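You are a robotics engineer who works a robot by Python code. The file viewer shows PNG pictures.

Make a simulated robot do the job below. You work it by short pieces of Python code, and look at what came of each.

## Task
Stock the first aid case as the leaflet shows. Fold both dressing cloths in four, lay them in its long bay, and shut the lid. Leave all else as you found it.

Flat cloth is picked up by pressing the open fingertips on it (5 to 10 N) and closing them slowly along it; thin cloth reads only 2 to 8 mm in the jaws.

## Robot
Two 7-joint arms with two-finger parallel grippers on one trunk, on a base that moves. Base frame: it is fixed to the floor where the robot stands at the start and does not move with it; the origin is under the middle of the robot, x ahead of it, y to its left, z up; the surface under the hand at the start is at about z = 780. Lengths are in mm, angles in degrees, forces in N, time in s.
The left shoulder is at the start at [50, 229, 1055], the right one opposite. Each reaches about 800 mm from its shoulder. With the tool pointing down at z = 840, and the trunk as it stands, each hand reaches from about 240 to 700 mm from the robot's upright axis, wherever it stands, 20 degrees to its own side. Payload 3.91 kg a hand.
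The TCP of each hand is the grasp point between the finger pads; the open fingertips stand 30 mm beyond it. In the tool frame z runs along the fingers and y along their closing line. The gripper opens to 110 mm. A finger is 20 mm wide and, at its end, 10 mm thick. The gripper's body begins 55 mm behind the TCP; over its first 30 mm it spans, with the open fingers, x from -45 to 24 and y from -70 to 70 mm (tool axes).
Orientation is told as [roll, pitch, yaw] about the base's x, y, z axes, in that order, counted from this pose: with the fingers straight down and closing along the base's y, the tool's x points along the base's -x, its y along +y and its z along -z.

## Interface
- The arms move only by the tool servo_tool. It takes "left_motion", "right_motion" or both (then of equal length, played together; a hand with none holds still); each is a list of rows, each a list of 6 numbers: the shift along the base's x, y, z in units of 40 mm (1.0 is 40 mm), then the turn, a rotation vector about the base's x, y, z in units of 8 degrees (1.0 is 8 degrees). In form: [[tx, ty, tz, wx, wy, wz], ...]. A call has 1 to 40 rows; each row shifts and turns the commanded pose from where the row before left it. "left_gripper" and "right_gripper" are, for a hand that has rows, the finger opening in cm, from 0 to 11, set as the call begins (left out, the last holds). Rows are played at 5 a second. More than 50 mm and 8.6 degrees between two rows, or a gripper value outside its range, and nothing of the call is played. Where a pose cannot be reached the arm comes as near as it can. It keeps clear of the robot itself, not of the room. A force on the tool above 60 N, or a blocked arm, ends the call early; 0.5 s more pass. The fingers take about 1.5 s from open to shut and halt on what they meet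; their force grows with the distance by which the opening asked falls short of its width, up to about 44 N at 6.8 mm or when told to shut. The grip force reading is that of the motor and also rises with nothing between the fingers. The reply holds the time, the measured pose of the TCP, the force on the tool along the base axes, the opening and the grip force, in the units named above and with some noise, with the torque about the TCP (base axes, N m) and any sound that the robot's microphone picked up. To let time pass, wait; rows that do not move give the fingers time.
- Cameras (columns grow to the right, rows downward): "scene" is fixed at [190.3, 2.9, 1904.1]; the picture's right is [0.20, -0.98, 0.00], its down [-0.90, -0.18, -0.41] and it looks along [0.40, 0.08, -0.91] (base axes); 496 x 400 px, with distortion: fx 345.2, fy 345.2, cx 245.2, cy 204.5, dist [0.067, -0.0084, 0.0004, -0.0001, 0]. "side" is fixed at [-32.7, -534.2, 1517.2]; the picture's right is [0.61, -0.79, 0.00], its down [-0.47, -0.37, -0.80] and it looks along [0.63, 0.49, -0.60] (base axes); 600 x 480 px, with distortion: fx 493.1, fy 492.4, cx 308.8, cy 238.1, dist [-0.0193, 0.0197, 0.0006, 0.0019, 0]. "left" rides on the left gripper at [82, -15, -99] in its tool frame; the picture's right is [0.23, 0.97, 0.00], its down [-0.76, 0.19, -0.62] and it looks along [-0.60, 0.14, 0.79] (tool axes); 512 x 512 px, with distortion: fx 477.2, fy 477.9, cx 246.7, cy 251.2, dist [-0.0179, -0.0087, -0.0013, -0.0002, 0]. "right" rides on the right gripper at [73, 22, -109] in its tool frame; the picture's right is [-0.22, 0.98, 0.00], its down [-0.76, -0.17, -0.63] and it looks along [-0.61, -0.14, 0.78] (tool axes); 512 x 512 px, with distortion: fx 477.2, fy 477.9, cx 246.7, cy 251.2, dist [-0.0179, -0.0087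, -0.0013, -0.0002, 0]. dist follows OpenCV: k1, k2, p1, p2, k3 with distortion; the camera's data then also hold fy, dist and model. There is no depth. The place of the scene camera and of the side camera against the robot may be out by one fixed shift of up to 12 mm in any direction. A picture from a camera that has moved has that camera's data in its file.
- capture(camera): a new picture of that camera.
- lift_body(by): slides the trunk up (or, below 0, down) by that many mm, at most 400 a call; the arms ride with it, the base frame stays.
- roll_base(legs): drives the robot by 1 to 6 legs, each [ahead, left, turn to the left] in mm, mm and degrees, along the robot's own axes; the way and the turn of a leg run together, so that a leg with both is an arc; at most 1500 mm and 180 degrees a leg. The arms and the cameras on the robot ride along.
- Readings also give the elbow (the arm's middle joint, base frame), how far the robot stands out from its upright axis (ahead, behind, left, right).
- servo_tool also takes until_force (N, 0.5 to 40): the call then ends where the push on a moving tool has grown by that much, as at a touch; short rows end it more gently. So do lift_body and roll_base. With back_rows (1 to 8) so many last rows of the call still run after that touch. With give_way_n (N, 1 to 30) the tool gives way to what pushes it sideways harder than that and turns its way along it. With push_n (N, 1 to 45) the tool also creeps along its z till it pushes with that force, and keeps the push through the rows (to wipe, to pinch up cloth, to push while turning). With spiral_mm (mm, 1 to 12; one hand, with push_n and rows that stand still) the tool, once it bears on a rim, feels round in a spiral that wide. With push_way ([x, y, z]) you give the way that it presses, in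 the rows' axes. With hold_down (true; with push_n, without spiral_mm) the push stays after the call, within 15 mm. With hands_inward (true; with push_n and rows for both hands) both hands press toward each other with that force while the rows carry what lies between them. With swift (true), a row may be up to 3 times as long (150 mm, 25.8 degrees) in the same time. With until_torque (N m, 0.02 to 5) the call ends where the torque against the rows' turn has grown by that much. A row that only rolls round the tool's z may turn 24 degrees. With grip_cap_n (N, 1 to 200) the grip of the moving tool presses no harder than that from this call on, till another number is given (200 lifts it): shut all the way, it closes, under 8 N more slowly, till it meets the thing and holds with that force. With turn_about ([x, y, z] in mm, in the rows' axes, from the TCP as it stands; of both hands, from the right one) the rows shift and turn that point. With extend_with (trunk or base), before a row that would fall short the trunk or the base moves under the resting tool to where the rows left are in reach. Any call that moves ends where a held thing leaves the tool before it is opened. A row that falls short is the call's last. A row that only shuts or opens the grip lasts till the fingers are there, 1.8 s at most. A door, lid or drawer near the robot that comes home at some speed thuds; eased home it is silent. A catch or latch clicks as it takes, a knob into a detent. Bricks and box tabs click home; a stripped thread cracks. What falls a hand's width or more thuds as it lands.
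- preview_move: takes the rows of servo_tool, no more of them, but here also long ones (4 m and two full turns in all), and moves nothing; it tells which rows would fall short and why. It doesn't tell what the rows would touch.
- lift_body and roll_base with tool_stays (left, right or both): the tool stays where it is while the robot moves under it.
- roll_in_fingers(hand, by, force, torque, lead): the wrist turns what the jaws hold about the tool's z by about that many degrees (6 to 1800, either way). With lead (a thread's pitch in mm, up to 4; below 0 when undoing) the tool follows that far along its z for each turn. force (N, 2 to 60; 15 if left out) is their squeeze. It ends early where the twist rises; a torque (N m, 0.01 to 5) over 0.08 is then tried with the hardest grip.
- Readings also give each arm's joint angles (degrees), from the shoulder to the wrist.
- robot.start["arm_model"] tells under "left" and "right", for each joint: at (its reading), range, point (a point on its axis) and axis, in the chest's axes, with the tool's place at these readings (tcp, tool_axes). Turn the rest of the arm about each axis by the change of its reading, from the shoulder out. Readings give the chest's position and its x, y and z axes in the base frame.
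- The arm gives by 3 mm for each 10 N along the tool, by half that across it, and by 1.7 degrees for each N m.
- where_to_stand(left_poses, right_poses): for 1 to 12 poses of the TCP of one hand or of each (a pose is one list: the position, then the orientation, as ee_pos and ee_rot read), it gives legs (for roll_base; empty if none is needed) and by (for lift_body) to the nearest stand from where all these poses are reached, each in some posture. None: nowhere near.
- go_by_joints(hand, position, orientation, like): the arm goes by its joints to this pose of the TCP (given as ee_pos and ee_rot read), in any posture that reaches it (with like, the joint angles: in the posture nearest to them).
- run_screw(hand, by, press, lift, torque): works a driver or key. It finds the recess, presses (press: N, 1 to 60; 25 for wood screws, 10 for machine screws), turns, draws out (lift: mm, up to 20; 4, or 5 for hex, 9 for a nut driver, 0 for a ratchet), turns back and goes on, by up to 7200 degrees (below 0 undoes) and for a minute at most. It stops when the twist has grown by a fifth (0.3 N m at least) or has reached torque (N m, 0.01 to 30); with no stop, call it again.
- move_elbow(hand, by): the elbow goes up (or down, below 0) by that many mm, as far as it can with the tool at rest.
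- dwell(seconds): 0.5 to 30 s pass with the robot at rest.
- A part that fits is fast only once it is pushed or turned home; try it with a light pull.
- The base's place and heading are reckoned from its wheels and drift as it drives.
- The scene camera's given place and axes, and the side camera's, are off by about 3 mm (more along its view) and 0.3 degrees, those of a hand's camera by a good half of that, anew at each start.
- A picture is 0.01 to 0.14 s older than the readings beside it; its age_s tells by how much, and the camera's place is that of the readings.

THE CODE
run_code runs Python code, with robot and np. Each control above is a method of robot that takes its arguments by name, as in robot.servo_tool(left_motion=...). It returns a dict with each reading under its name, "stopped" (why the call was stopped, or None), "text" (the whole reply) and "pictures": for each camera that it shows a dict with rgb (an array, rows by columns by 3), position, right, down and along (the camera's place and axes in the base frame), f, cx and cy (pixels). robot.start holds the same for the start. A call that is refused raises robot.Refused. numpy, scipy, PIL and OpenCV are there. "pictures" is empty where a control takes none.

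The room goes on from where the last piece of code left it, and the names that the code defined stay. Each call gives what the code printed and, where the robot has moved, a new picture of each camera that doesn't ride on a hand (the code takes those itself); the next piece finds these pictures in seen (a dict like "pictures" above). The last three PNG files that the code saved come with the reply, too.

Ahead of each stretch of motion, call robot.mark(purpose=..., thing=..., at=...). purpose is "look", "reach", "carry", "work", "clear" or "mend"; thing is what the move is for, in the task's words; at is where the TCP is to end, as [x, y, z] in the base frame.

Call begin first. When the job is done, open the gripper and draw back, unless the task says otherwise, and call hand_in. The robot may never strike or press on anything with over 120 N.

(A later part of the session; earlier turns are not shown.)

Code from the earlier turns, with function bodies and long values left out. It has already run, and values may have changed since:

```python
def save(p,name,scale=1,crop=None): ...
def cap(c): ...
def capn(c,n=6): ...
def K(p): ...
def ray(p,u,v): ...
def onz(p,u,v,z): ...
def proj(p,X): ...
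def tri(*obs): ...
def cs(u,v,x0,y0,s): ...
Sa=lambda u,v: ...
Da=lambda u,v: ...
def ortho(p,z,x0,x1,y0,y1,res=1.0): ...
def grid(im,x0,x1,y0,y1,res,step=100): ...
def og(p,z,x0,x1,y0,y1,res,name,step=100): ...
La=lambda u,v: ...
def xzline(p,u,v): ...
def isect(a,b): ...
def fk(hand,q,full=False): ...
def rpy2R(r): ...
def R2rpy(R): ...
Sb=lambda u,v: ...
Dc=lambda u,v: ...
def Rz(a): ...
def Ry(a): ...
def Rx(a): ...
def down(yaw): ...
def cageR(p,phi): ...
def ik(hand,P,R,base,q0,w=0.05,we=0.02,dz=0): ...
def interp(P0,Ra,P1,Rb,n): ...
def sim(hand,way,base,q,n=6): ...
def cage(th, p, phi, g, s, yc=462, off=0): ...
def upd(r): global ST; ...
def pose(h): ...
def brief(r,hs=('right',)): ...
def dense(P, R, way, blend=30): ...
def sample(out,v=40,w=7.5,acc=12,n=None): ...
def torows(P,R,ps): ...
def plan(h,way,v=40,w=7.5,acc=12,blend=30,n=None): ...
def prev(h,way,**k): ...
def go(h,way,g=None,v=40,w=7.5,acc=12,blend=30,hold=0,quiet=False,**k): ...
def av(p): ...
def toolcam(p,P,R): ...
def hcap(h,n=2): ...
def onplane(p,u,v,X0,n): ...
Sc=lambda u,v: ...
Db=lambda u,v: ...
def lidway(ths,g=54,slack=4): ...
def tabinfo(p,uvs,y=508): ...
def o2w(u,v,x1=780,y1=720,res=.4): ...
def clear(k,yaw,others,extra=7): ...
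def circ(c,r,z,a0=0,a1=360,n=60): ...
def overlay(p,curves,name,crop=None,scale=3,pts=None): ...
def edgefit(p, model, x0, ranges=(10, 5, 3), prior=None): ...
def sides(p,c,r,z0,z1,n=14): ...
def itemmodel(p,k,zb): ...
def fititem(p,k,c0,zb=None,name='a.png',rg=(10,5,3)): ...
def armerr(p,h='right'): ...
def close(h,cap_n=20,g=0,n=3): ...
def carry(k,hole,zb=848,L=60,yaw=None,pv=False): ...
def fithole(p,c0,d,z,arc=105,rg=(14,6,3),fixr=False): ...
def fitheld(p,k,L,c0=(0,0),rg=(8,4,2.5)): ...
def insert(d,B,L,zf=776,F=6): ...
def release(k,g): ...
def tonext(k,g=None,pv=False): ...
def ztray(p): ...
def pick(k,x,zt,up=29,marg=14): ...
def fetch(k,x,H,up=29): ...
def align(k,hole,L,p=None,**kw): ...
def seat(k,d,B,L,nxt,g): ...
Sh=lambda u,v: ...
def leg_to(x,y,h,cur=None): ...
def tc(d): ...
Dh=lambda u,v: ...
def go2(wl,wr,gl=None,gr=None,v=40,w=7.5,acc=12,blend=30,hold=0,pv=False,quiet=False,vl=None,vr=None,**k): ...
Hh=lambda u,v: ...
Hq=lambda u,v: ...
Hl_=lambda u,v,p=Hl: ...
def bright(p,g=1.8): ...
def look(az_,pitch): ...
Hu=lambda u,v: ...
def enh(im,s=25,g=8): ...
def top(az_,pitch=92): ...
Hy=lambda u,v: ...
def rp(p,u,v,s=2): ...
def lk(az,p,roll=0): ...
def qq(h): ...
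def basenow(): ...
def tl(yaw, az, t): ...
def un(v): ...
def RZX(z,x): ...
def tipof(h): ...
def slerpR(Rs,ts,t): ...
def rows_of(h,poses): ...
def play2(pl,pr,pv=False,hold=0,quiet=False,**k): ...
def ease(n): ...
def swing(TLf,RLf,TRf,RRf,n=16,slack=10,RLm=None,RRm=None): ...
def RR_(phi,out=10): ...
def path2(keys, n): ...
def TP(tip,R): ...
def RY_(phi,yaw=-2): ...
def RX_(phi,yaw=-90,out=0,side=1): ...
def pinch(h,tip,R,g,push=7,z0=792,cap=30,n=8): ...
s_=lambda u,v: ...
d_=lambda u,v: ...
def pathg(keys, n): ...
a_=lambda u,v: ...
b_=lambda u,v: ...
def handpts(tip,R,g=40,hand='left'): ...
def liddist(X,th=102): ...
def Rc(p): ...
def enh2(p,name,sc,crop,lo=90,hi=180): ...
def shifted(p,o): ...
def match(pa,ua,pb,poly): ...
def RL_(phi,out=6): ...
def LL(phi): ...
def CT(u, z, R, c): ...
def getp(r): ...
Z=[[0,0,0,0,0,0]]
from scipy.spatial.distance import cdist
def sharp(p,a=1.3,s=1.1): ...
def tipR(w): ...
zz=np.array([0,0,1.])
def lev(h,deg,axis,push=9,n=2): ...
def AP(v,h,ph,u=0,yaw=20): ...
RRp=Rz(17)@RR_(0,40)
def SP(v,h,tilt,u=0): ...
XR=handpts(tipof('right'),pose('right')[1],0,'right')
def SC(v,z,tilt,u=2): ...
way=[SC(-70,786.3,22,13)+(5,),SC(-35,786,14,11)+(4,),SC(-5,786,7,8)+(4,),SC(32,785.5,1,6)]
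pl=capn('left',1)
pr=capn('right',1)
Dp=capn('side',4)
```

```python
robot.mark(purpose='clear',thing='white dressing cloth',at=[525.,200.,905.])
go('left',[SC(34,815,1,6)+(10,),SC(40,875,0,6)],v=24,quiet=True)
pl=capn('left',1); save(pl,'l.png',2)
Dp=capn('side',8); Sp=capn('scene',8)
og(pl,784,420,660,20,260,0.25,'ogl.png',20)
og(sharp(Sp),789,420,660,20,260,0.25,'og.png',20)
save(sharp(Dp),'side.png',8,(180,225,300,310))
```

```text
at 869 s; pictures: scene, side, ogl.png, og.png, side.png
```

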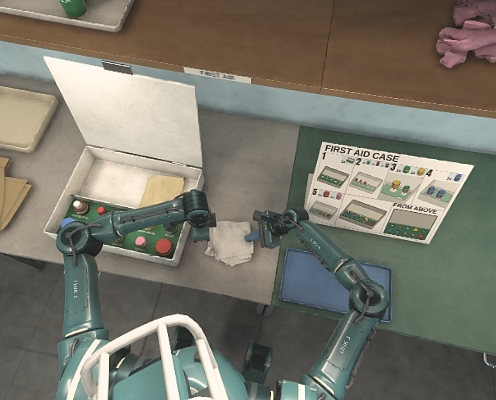

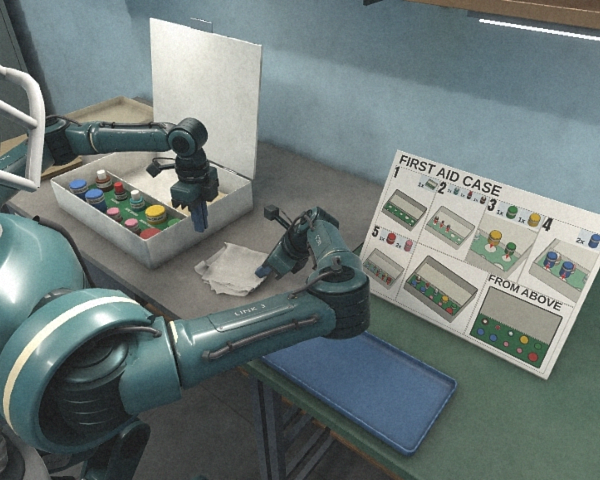

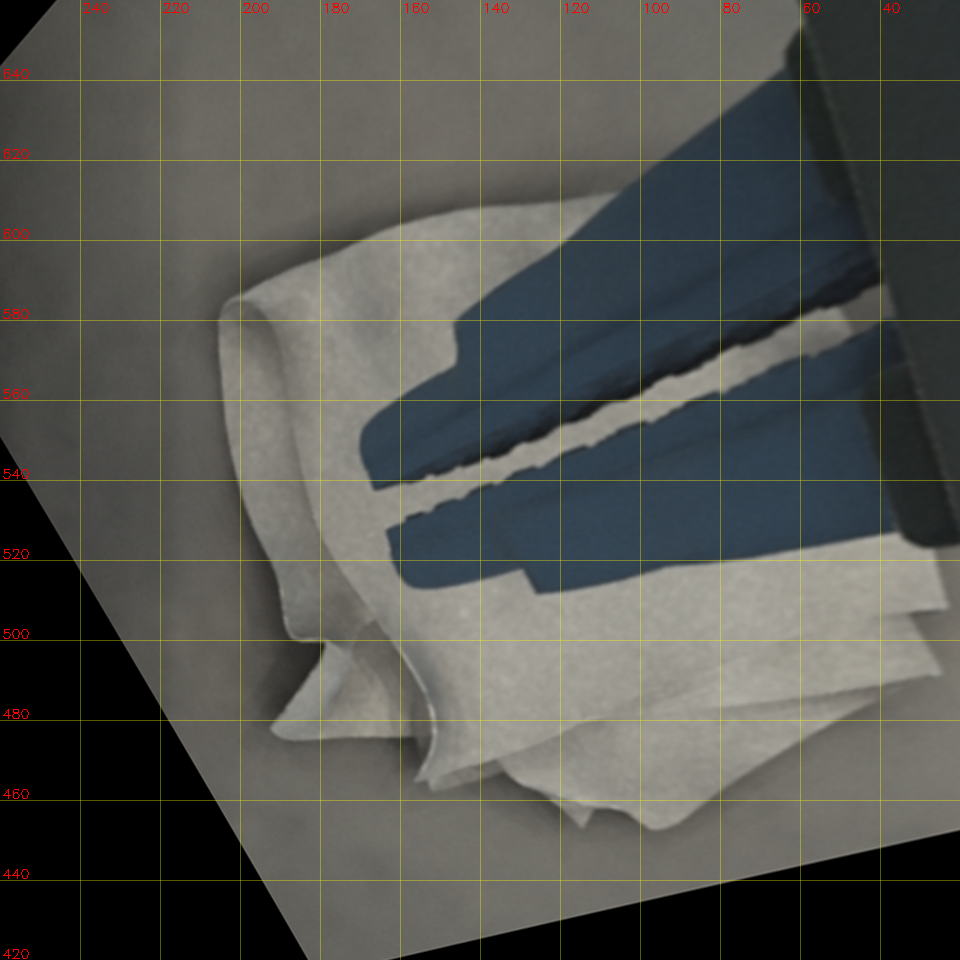

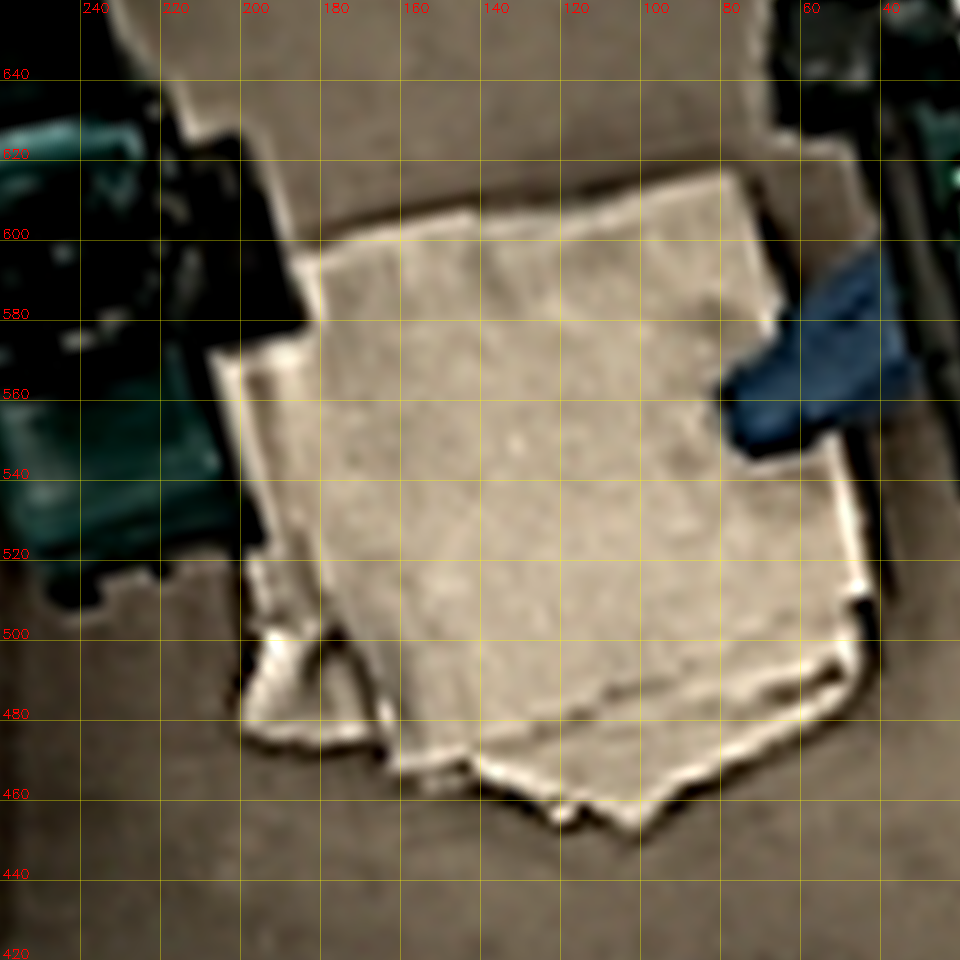

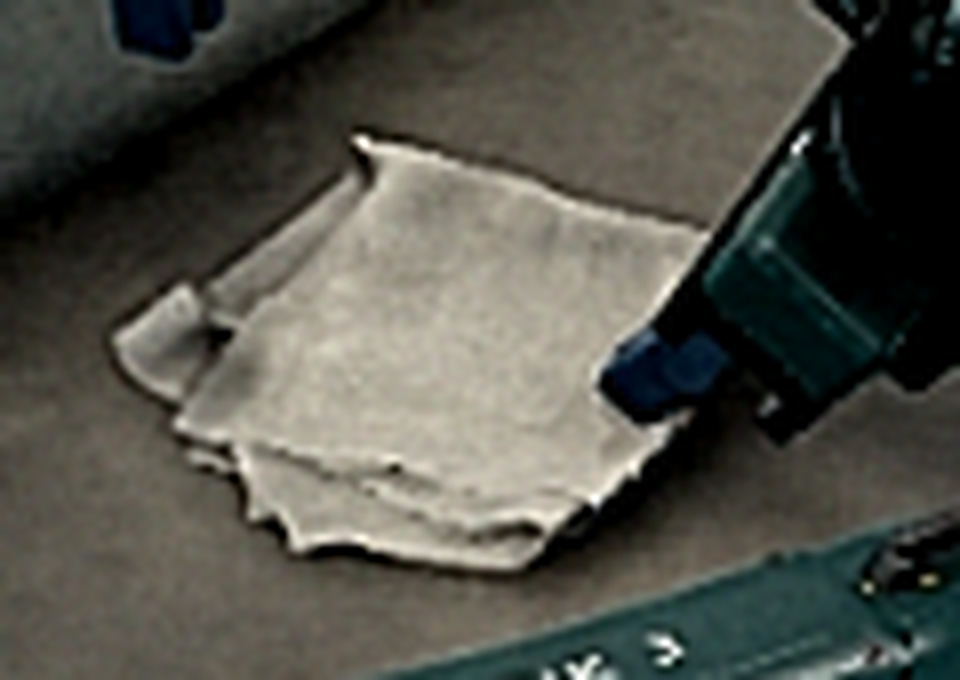

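```python
pl=capn('left',6)
save(sharp(pl,1.0,1.5),'l.png',2)
og(sharp(pl,1.0,1.5),784,430,530,70,210,0.12,'ogl.png',10)
```

```text
at 869 s; pictures: l.png, ogl.png
```

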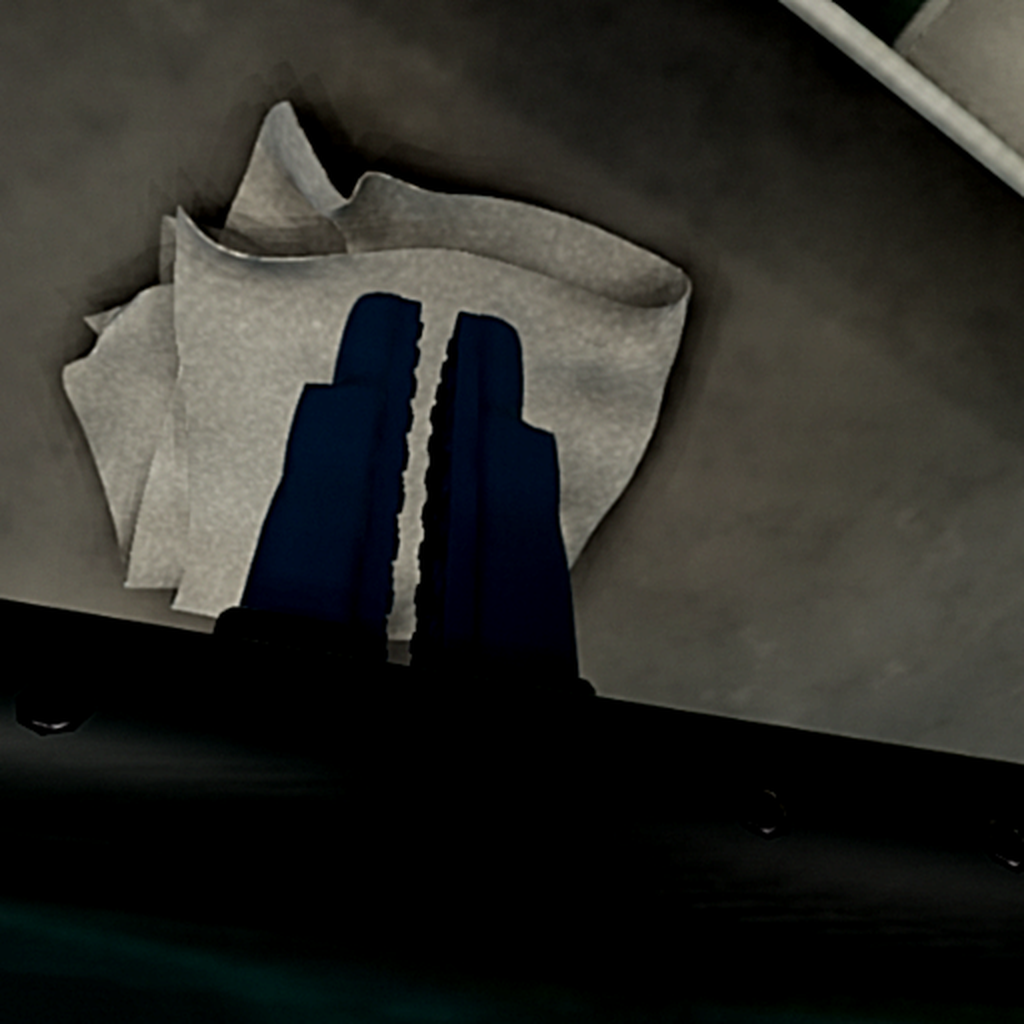

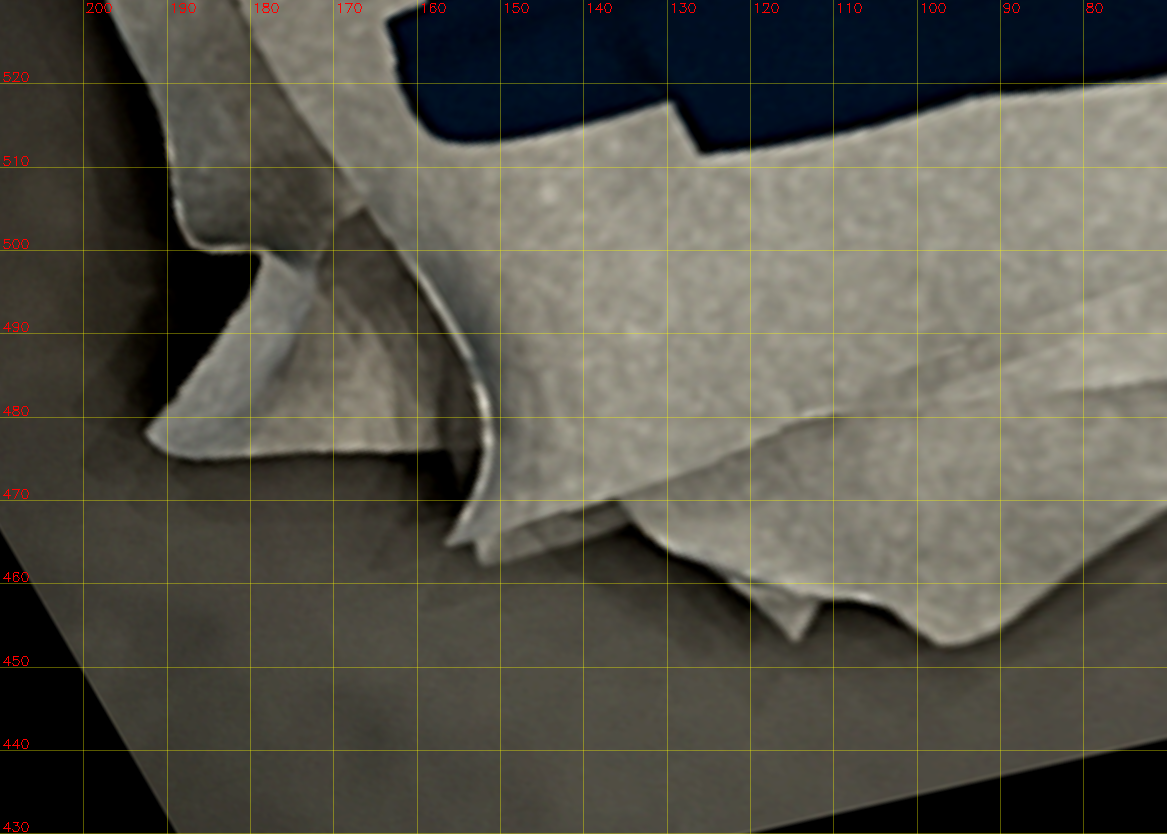

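```python
pr=capn('right',4)
og(sharp(pr,1.0,1.5),781,450,560,20,130,0.125,'ogr.png',10)
def CP(c,R,cx): return (np.array(c,float)-R@np.array([cx,0,30.]),R)
RLq=Rz(17)@RR_(0,-22)
wL=CP([461,112,783],RLq,10); wR=CP([489,64,779],RRp,-10)
XLq=handpts(tipR(wL),RLq,2,'left'); XRq=handpts(tipR(wR),RRp,0,'right')
print(cdist(XLq,XRq).min(), liddist(handpts(tipR(wL)+np.array([0,15,0]),RLq,2,'left')))
```

```text
21.88770879040834 (243, 2, 783)
at 869 s; pictures: ogr.png
```

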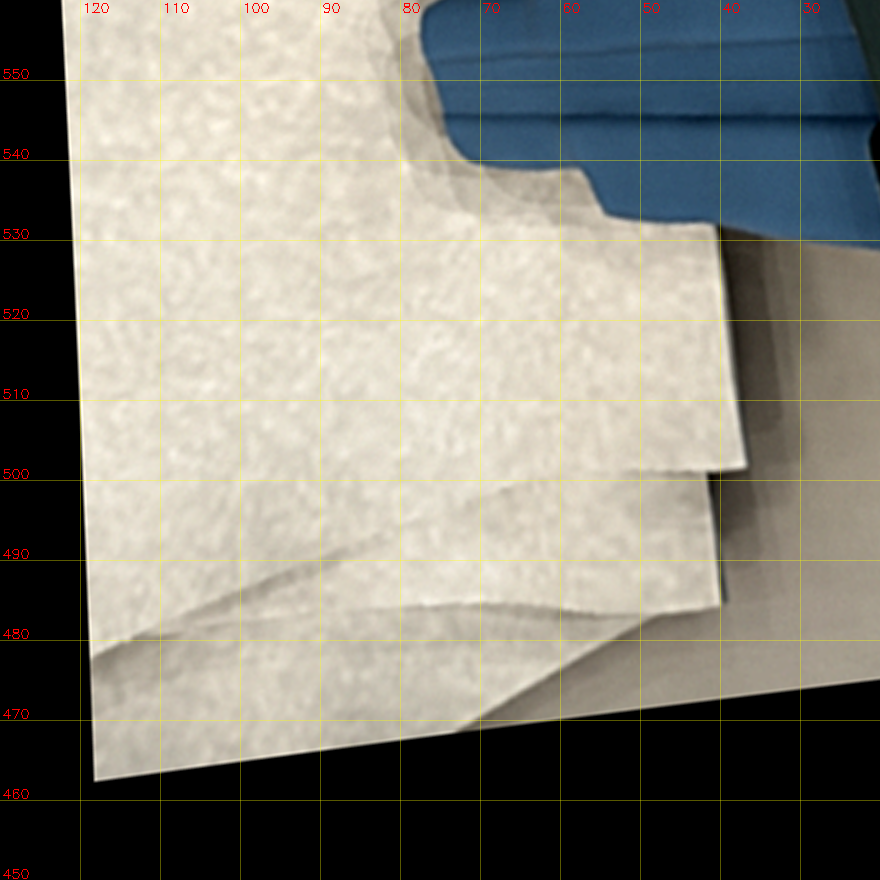

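```python
RLq=Rz(42)@RR_(0,-22)
wL=CP([461,111,783],RLq,10); wR=CP([483.5,64,779],RRp,-10)
XLq=handpts(tipR(wL),RLq,2,'left'); XRq=handpts(tipR(wR),RRp,0,'right')
print(cdist(XLq,XRq).min(), liddist(handpts(tipR(wL)+np.array([0,15,0]),RLq,2,'left')))
tR=tipof('right')
wr=[TP(tR+24*zz,RRp)+(10,),(wR[0]+26*zz,RRp,10),(wR[0]+9*zz,RRp)]
wl=[(wL[0]+np.array([0,25,70.]),RLq,20),(wL[0]+16*zz,RLq)]
pv=go2(wl,wr,gl=0,v=22,pv=True)
if 'every row' in pv['text']:
    robot.mark(purpose='mend',thing='white dressing cloth',at=[float(x) for x in wL[0]])
    go2(wl,wr,gl=0,v=22)
pl=capn('left',3); pr=capn('right',3)
save(pl,'l.png',2); save(pr,'r.png',2)
og(pl,784,430,530,60,200,0.14,'ogl.png',10)
```

```text
14.811908576510865 (243, 46, 783)
9 every row is in reach
t=871.7 stop=None | left [460.3 111.9 830.7] [  0.2 -22.  -47.9] F[ 2.1 -1.1  1.1] gap 0.0 grip 23.4 q[ 79  30 -88 117  66 -75  41] | right [486.6  52.7 813.9] [ -0.3  40.2 -73.1] F[-1.5 -0.1  2.4] gap 0.0 grip 4.9 q[  90   36 -108   96  -53   50  -67]
   left joints allow a turn about the tool's z of: [220.0, -160.0]
   right joints allow a turn about the tool's z of: [270.0, -110.0]
   stops so far: 1
at 872 s; pictures: scene, side, l.png, r.png, ogl.png
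```

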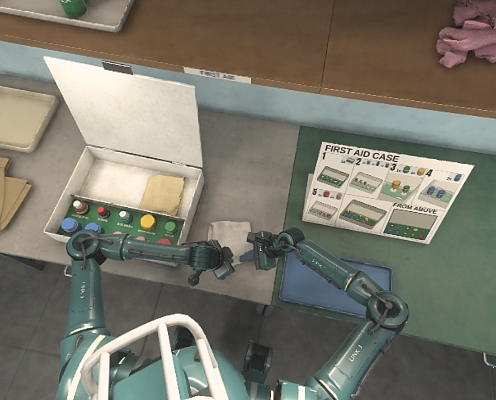

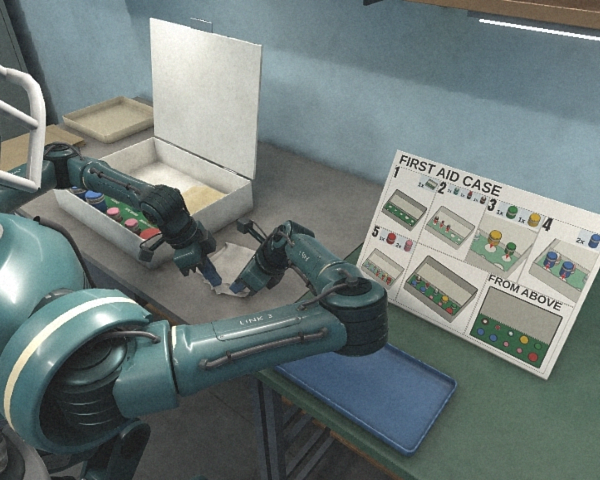

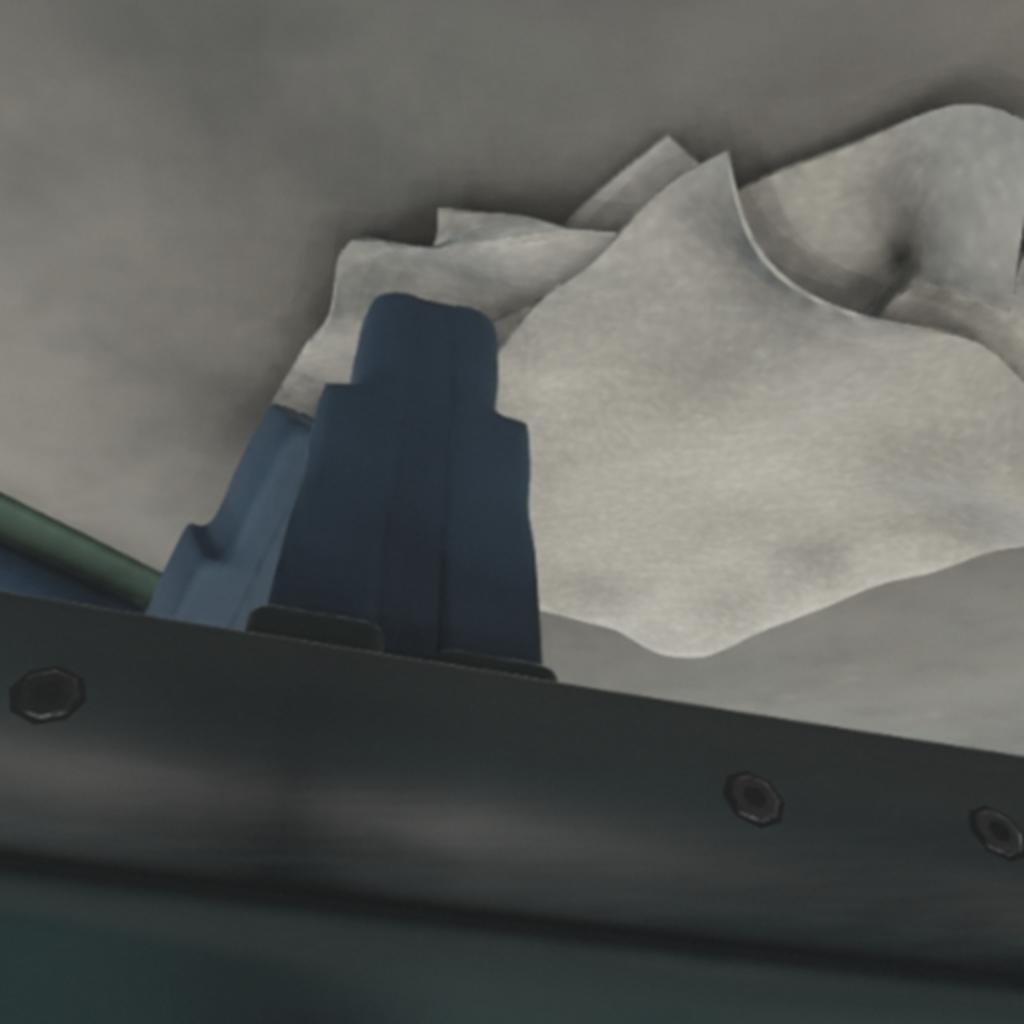

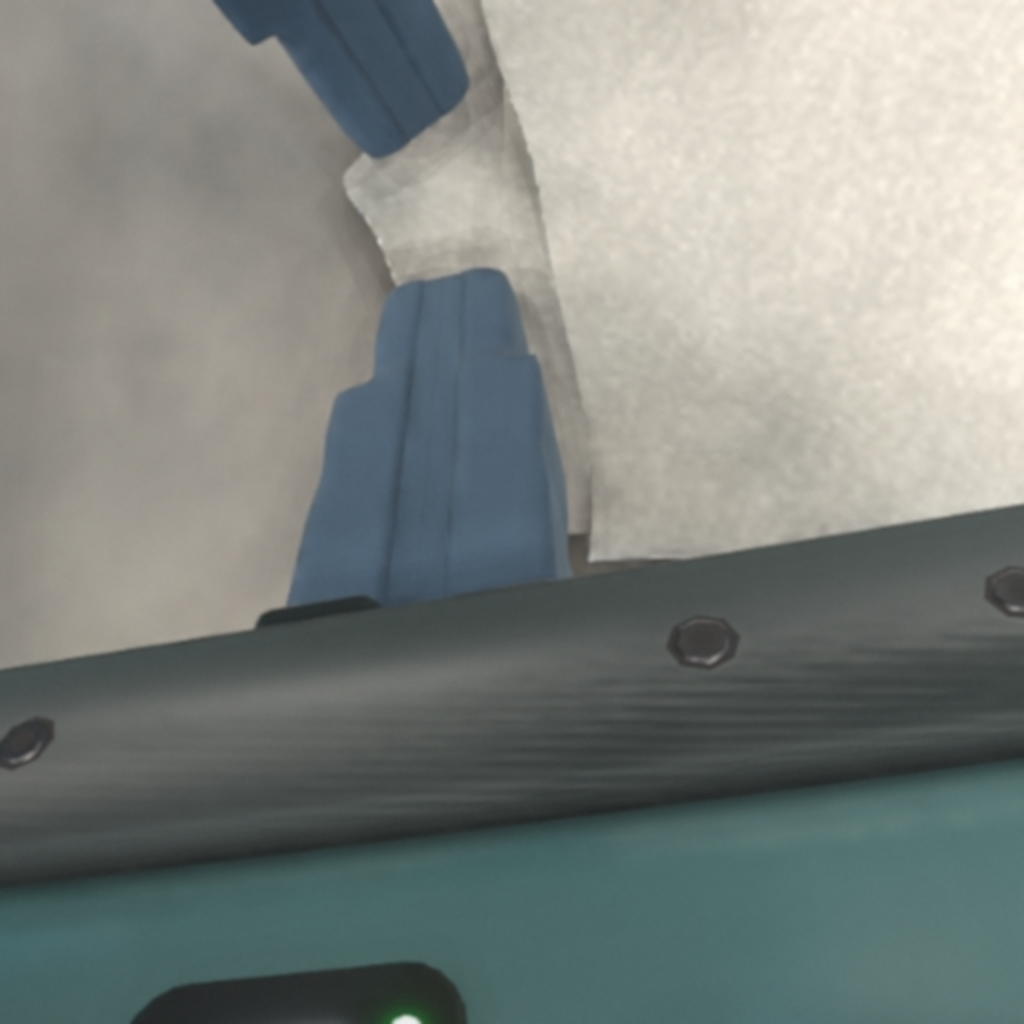

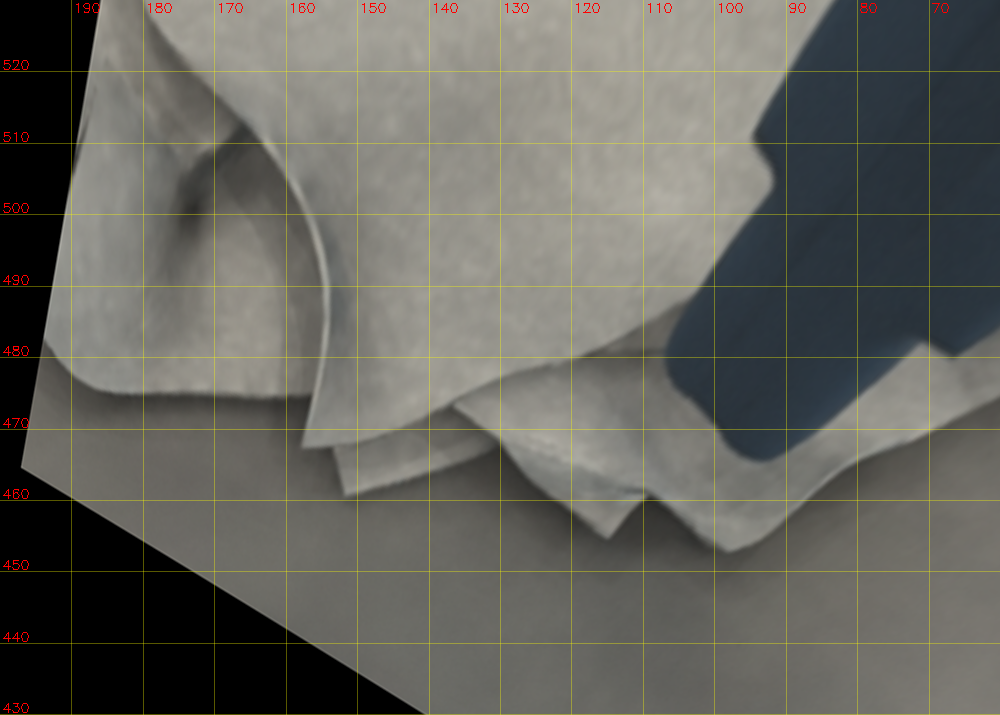

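```python
RLq=Rz(52)@RR_(0,-20)
wL=CP([459.5,118.5,784],RLq,10)
go2([(wL[0]+5*zz,RLq,3),wL],[(wR[0]+0.5*zz,RRp)],v=12,quiet=True)
r=robot.servo_tool(right_motion=Z*3,push_n=6,push_way=[0,0,-1],hold_down=True); upd(r)
r=robot.servo_tool(left_motion=Z*4,push_n=8,push_way=[0,0,-1]); upd(r); print(r['left_force'],r['right_force'])
PL,RLn=pose('left'); c0=PL+RLn@np.array([10,0,30.]); print(c0)
pl0=capn('left',1); save(pl0,'l0.png',2)
rows=[[-2.2/40,3.4/40,0,0,0,0]]*4+[[-0.6/40,4/40,0,0,0,0]]*4+Z
robot.mark(purpose='mend',thing='white dressing cloth',at=[float(x) for x in PL+np.array([-11,30,0])])
r=robot.servo_tool(left_motion=rows,push_n=9,push_way=[0,0,-1],hold_down=True); upd(r); print(r['left_force'],r['right_force'])
PL,RLn=pose('left'); print(PL+RLn@np.array([10,0,30.]))
pl=capn('left',2); pr=capn('right',2)
save(pl,'l.png',2); save(pr,'r.png',2)
```

```text
[1.3, 0.1, 8.7] [-1.8, -0.6, 6.7]
[459.5 118.3 783.1]
[3.0, -5.3, 9.5] [-2.6, 1.8, 6.4]
[449.5 145.8 782.8]
at 877 s; pictures: scene, side, l0.png, l.png, r.png
```

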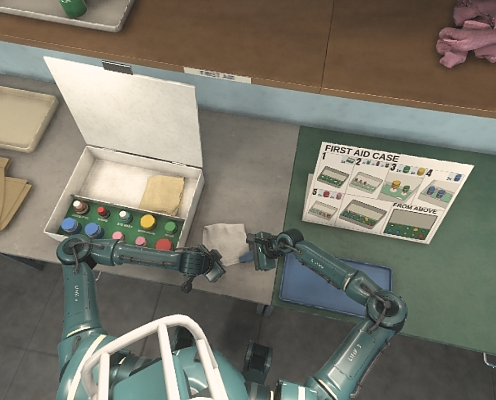

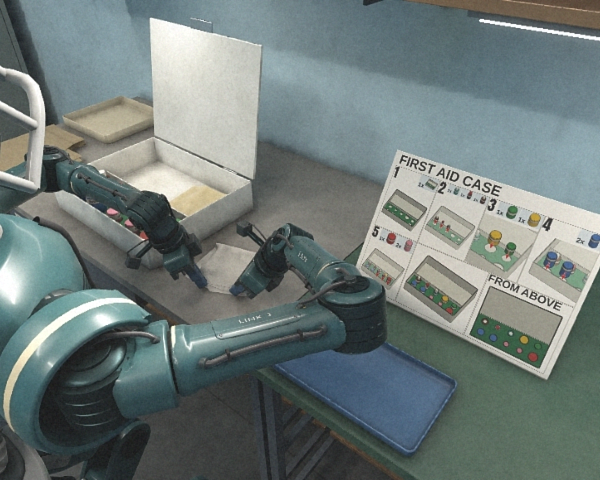

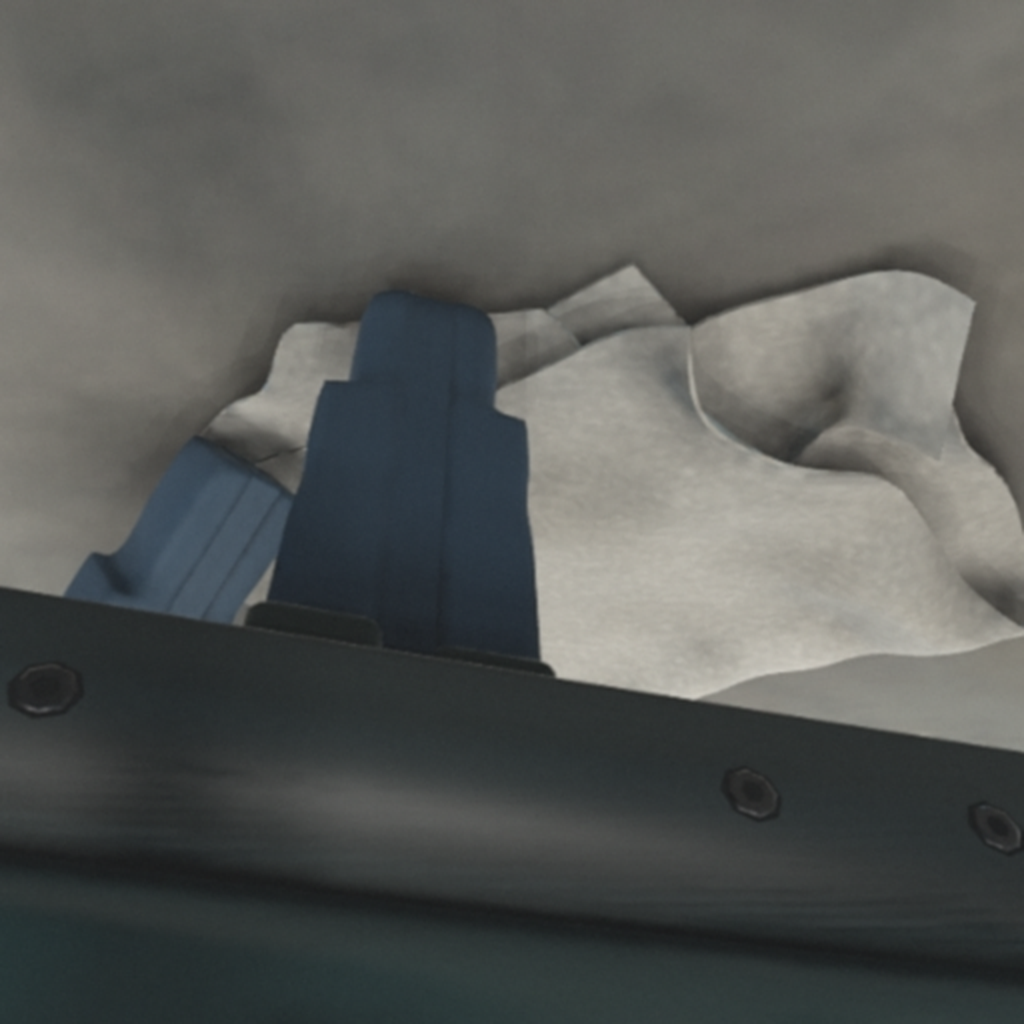

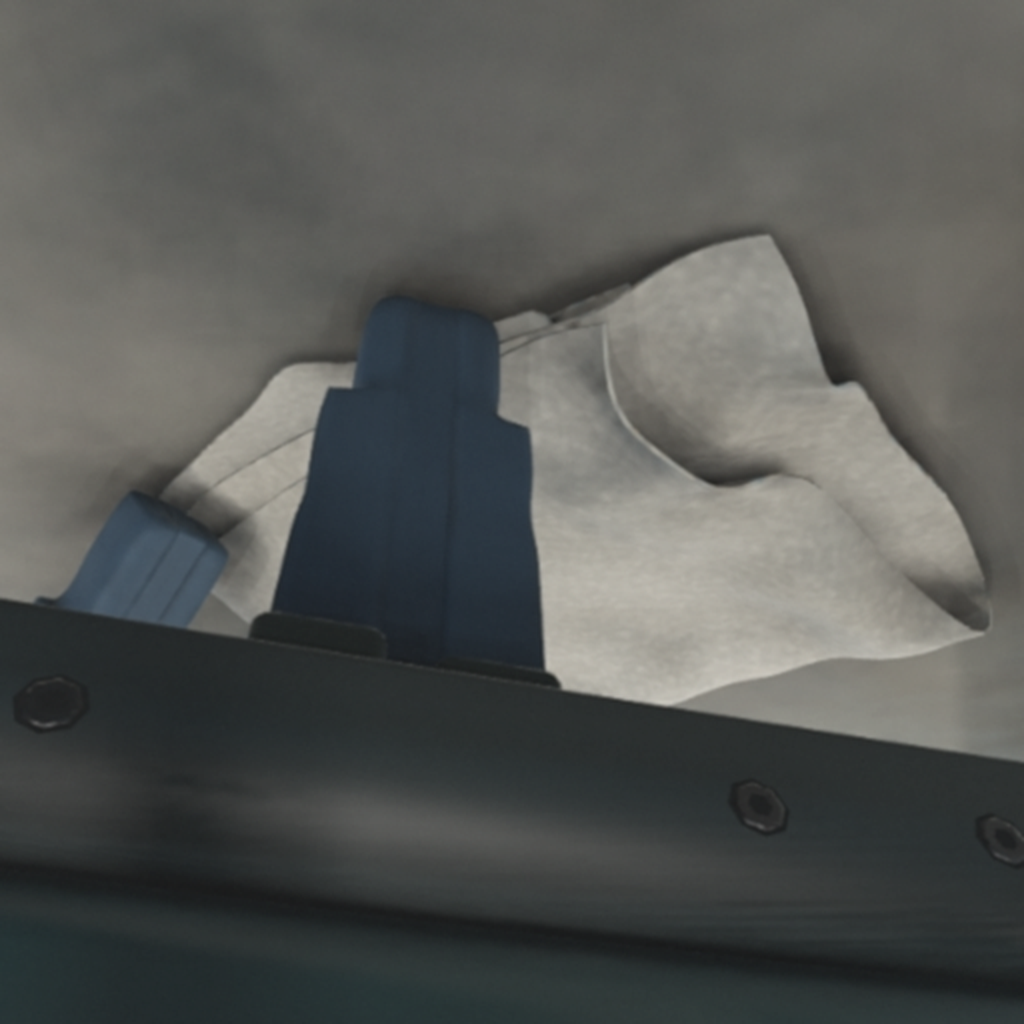

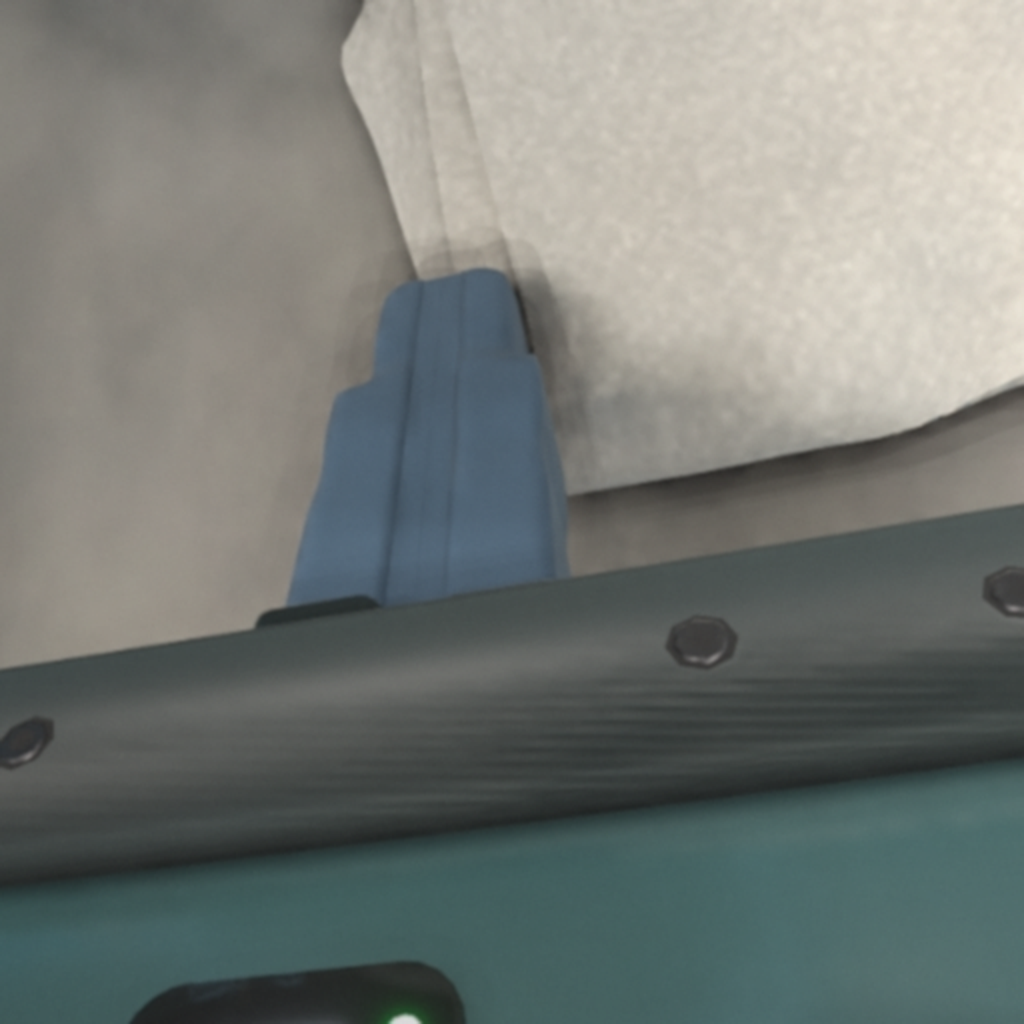

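```python
og(pl,784,420,620,40,260,0.22,'ogl.png',10)
og(pr,781,430,600,20,150,0.17,'ogr.png',10)
Sp=capn('scene',6); og(sharp(Sp),789,420,660,20,260,0.25,'og.png',20)
```

```text
at 877 s; pictures: ogl.png, ogr.png, og.png
```

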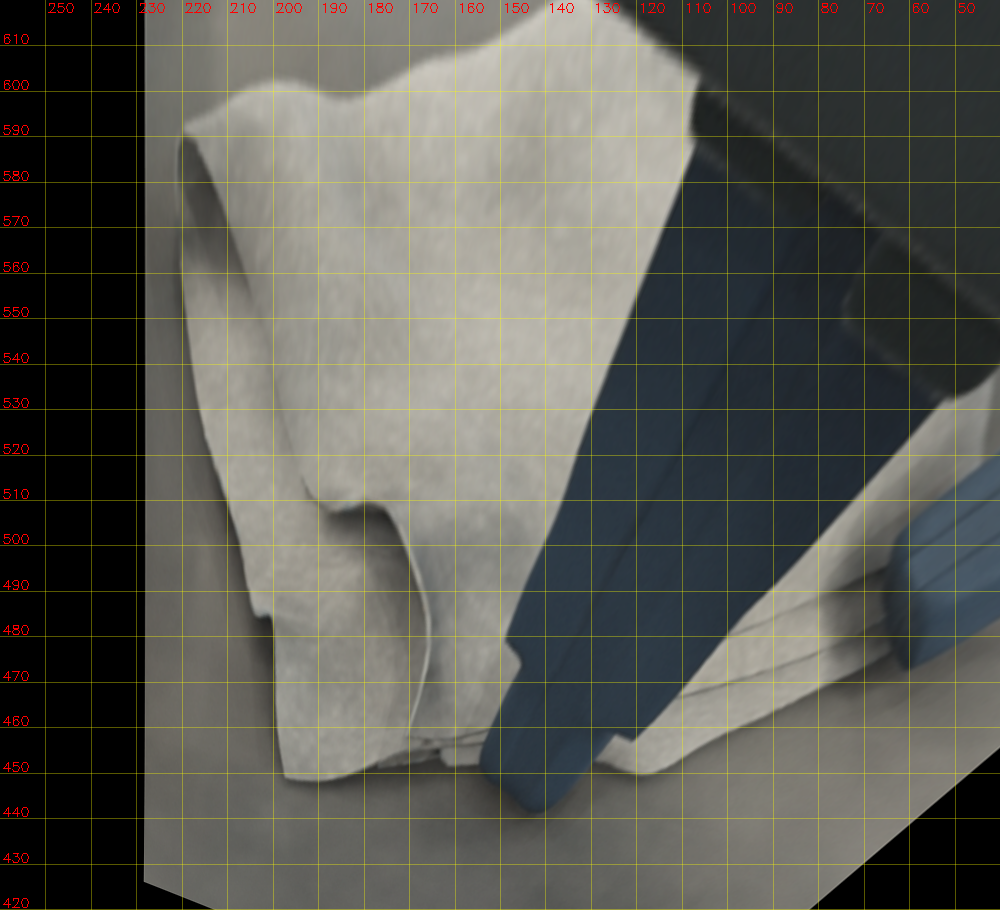

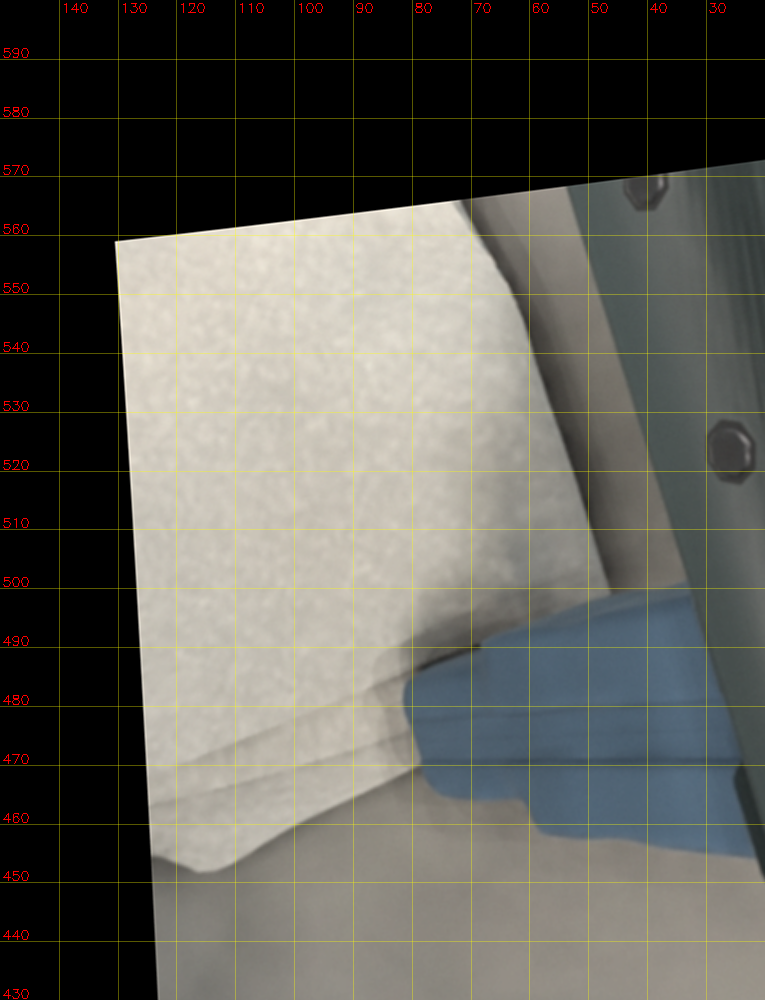

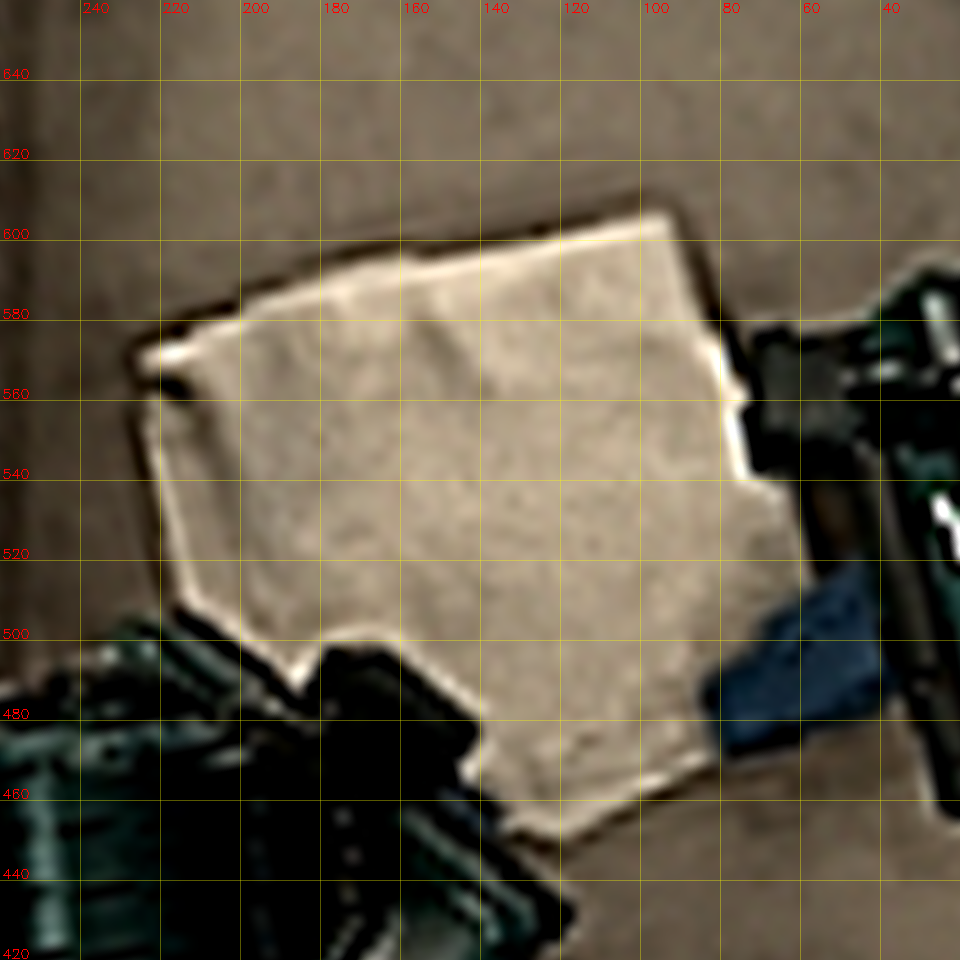

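```python
dd=np.array([0.36,-0.93])*18/40/6
PR,_=pose('right')
robot.mark(purpose='mend',thing='white dressing cloth',at=[float(x) for x in PR+np.array([6.5,-17,0])])
r=robot.servo_tool(right_motion=[[float(dd[0]),float(dd[1]),0,0,0,0]]*6+Z,push_n=5,push_way=[0,0,-1]); upd(r); print(r['left_force'],r['right_force'],tipof('right'))
pl=capn('left',2); pr=capn('right',2)
save(pl,'l.png',2); save(pr,'r.png',2)
og(pl,784,420,620,40,260,0.22,'ogl.png',10)
```

```text
[2.4, -3.7, 8.2] [-2.6, 1.1, 4.3] [487.6  53.6 783.3]
at 878 s; pictures: scene, side, l.png, r.png, ogl.png
```

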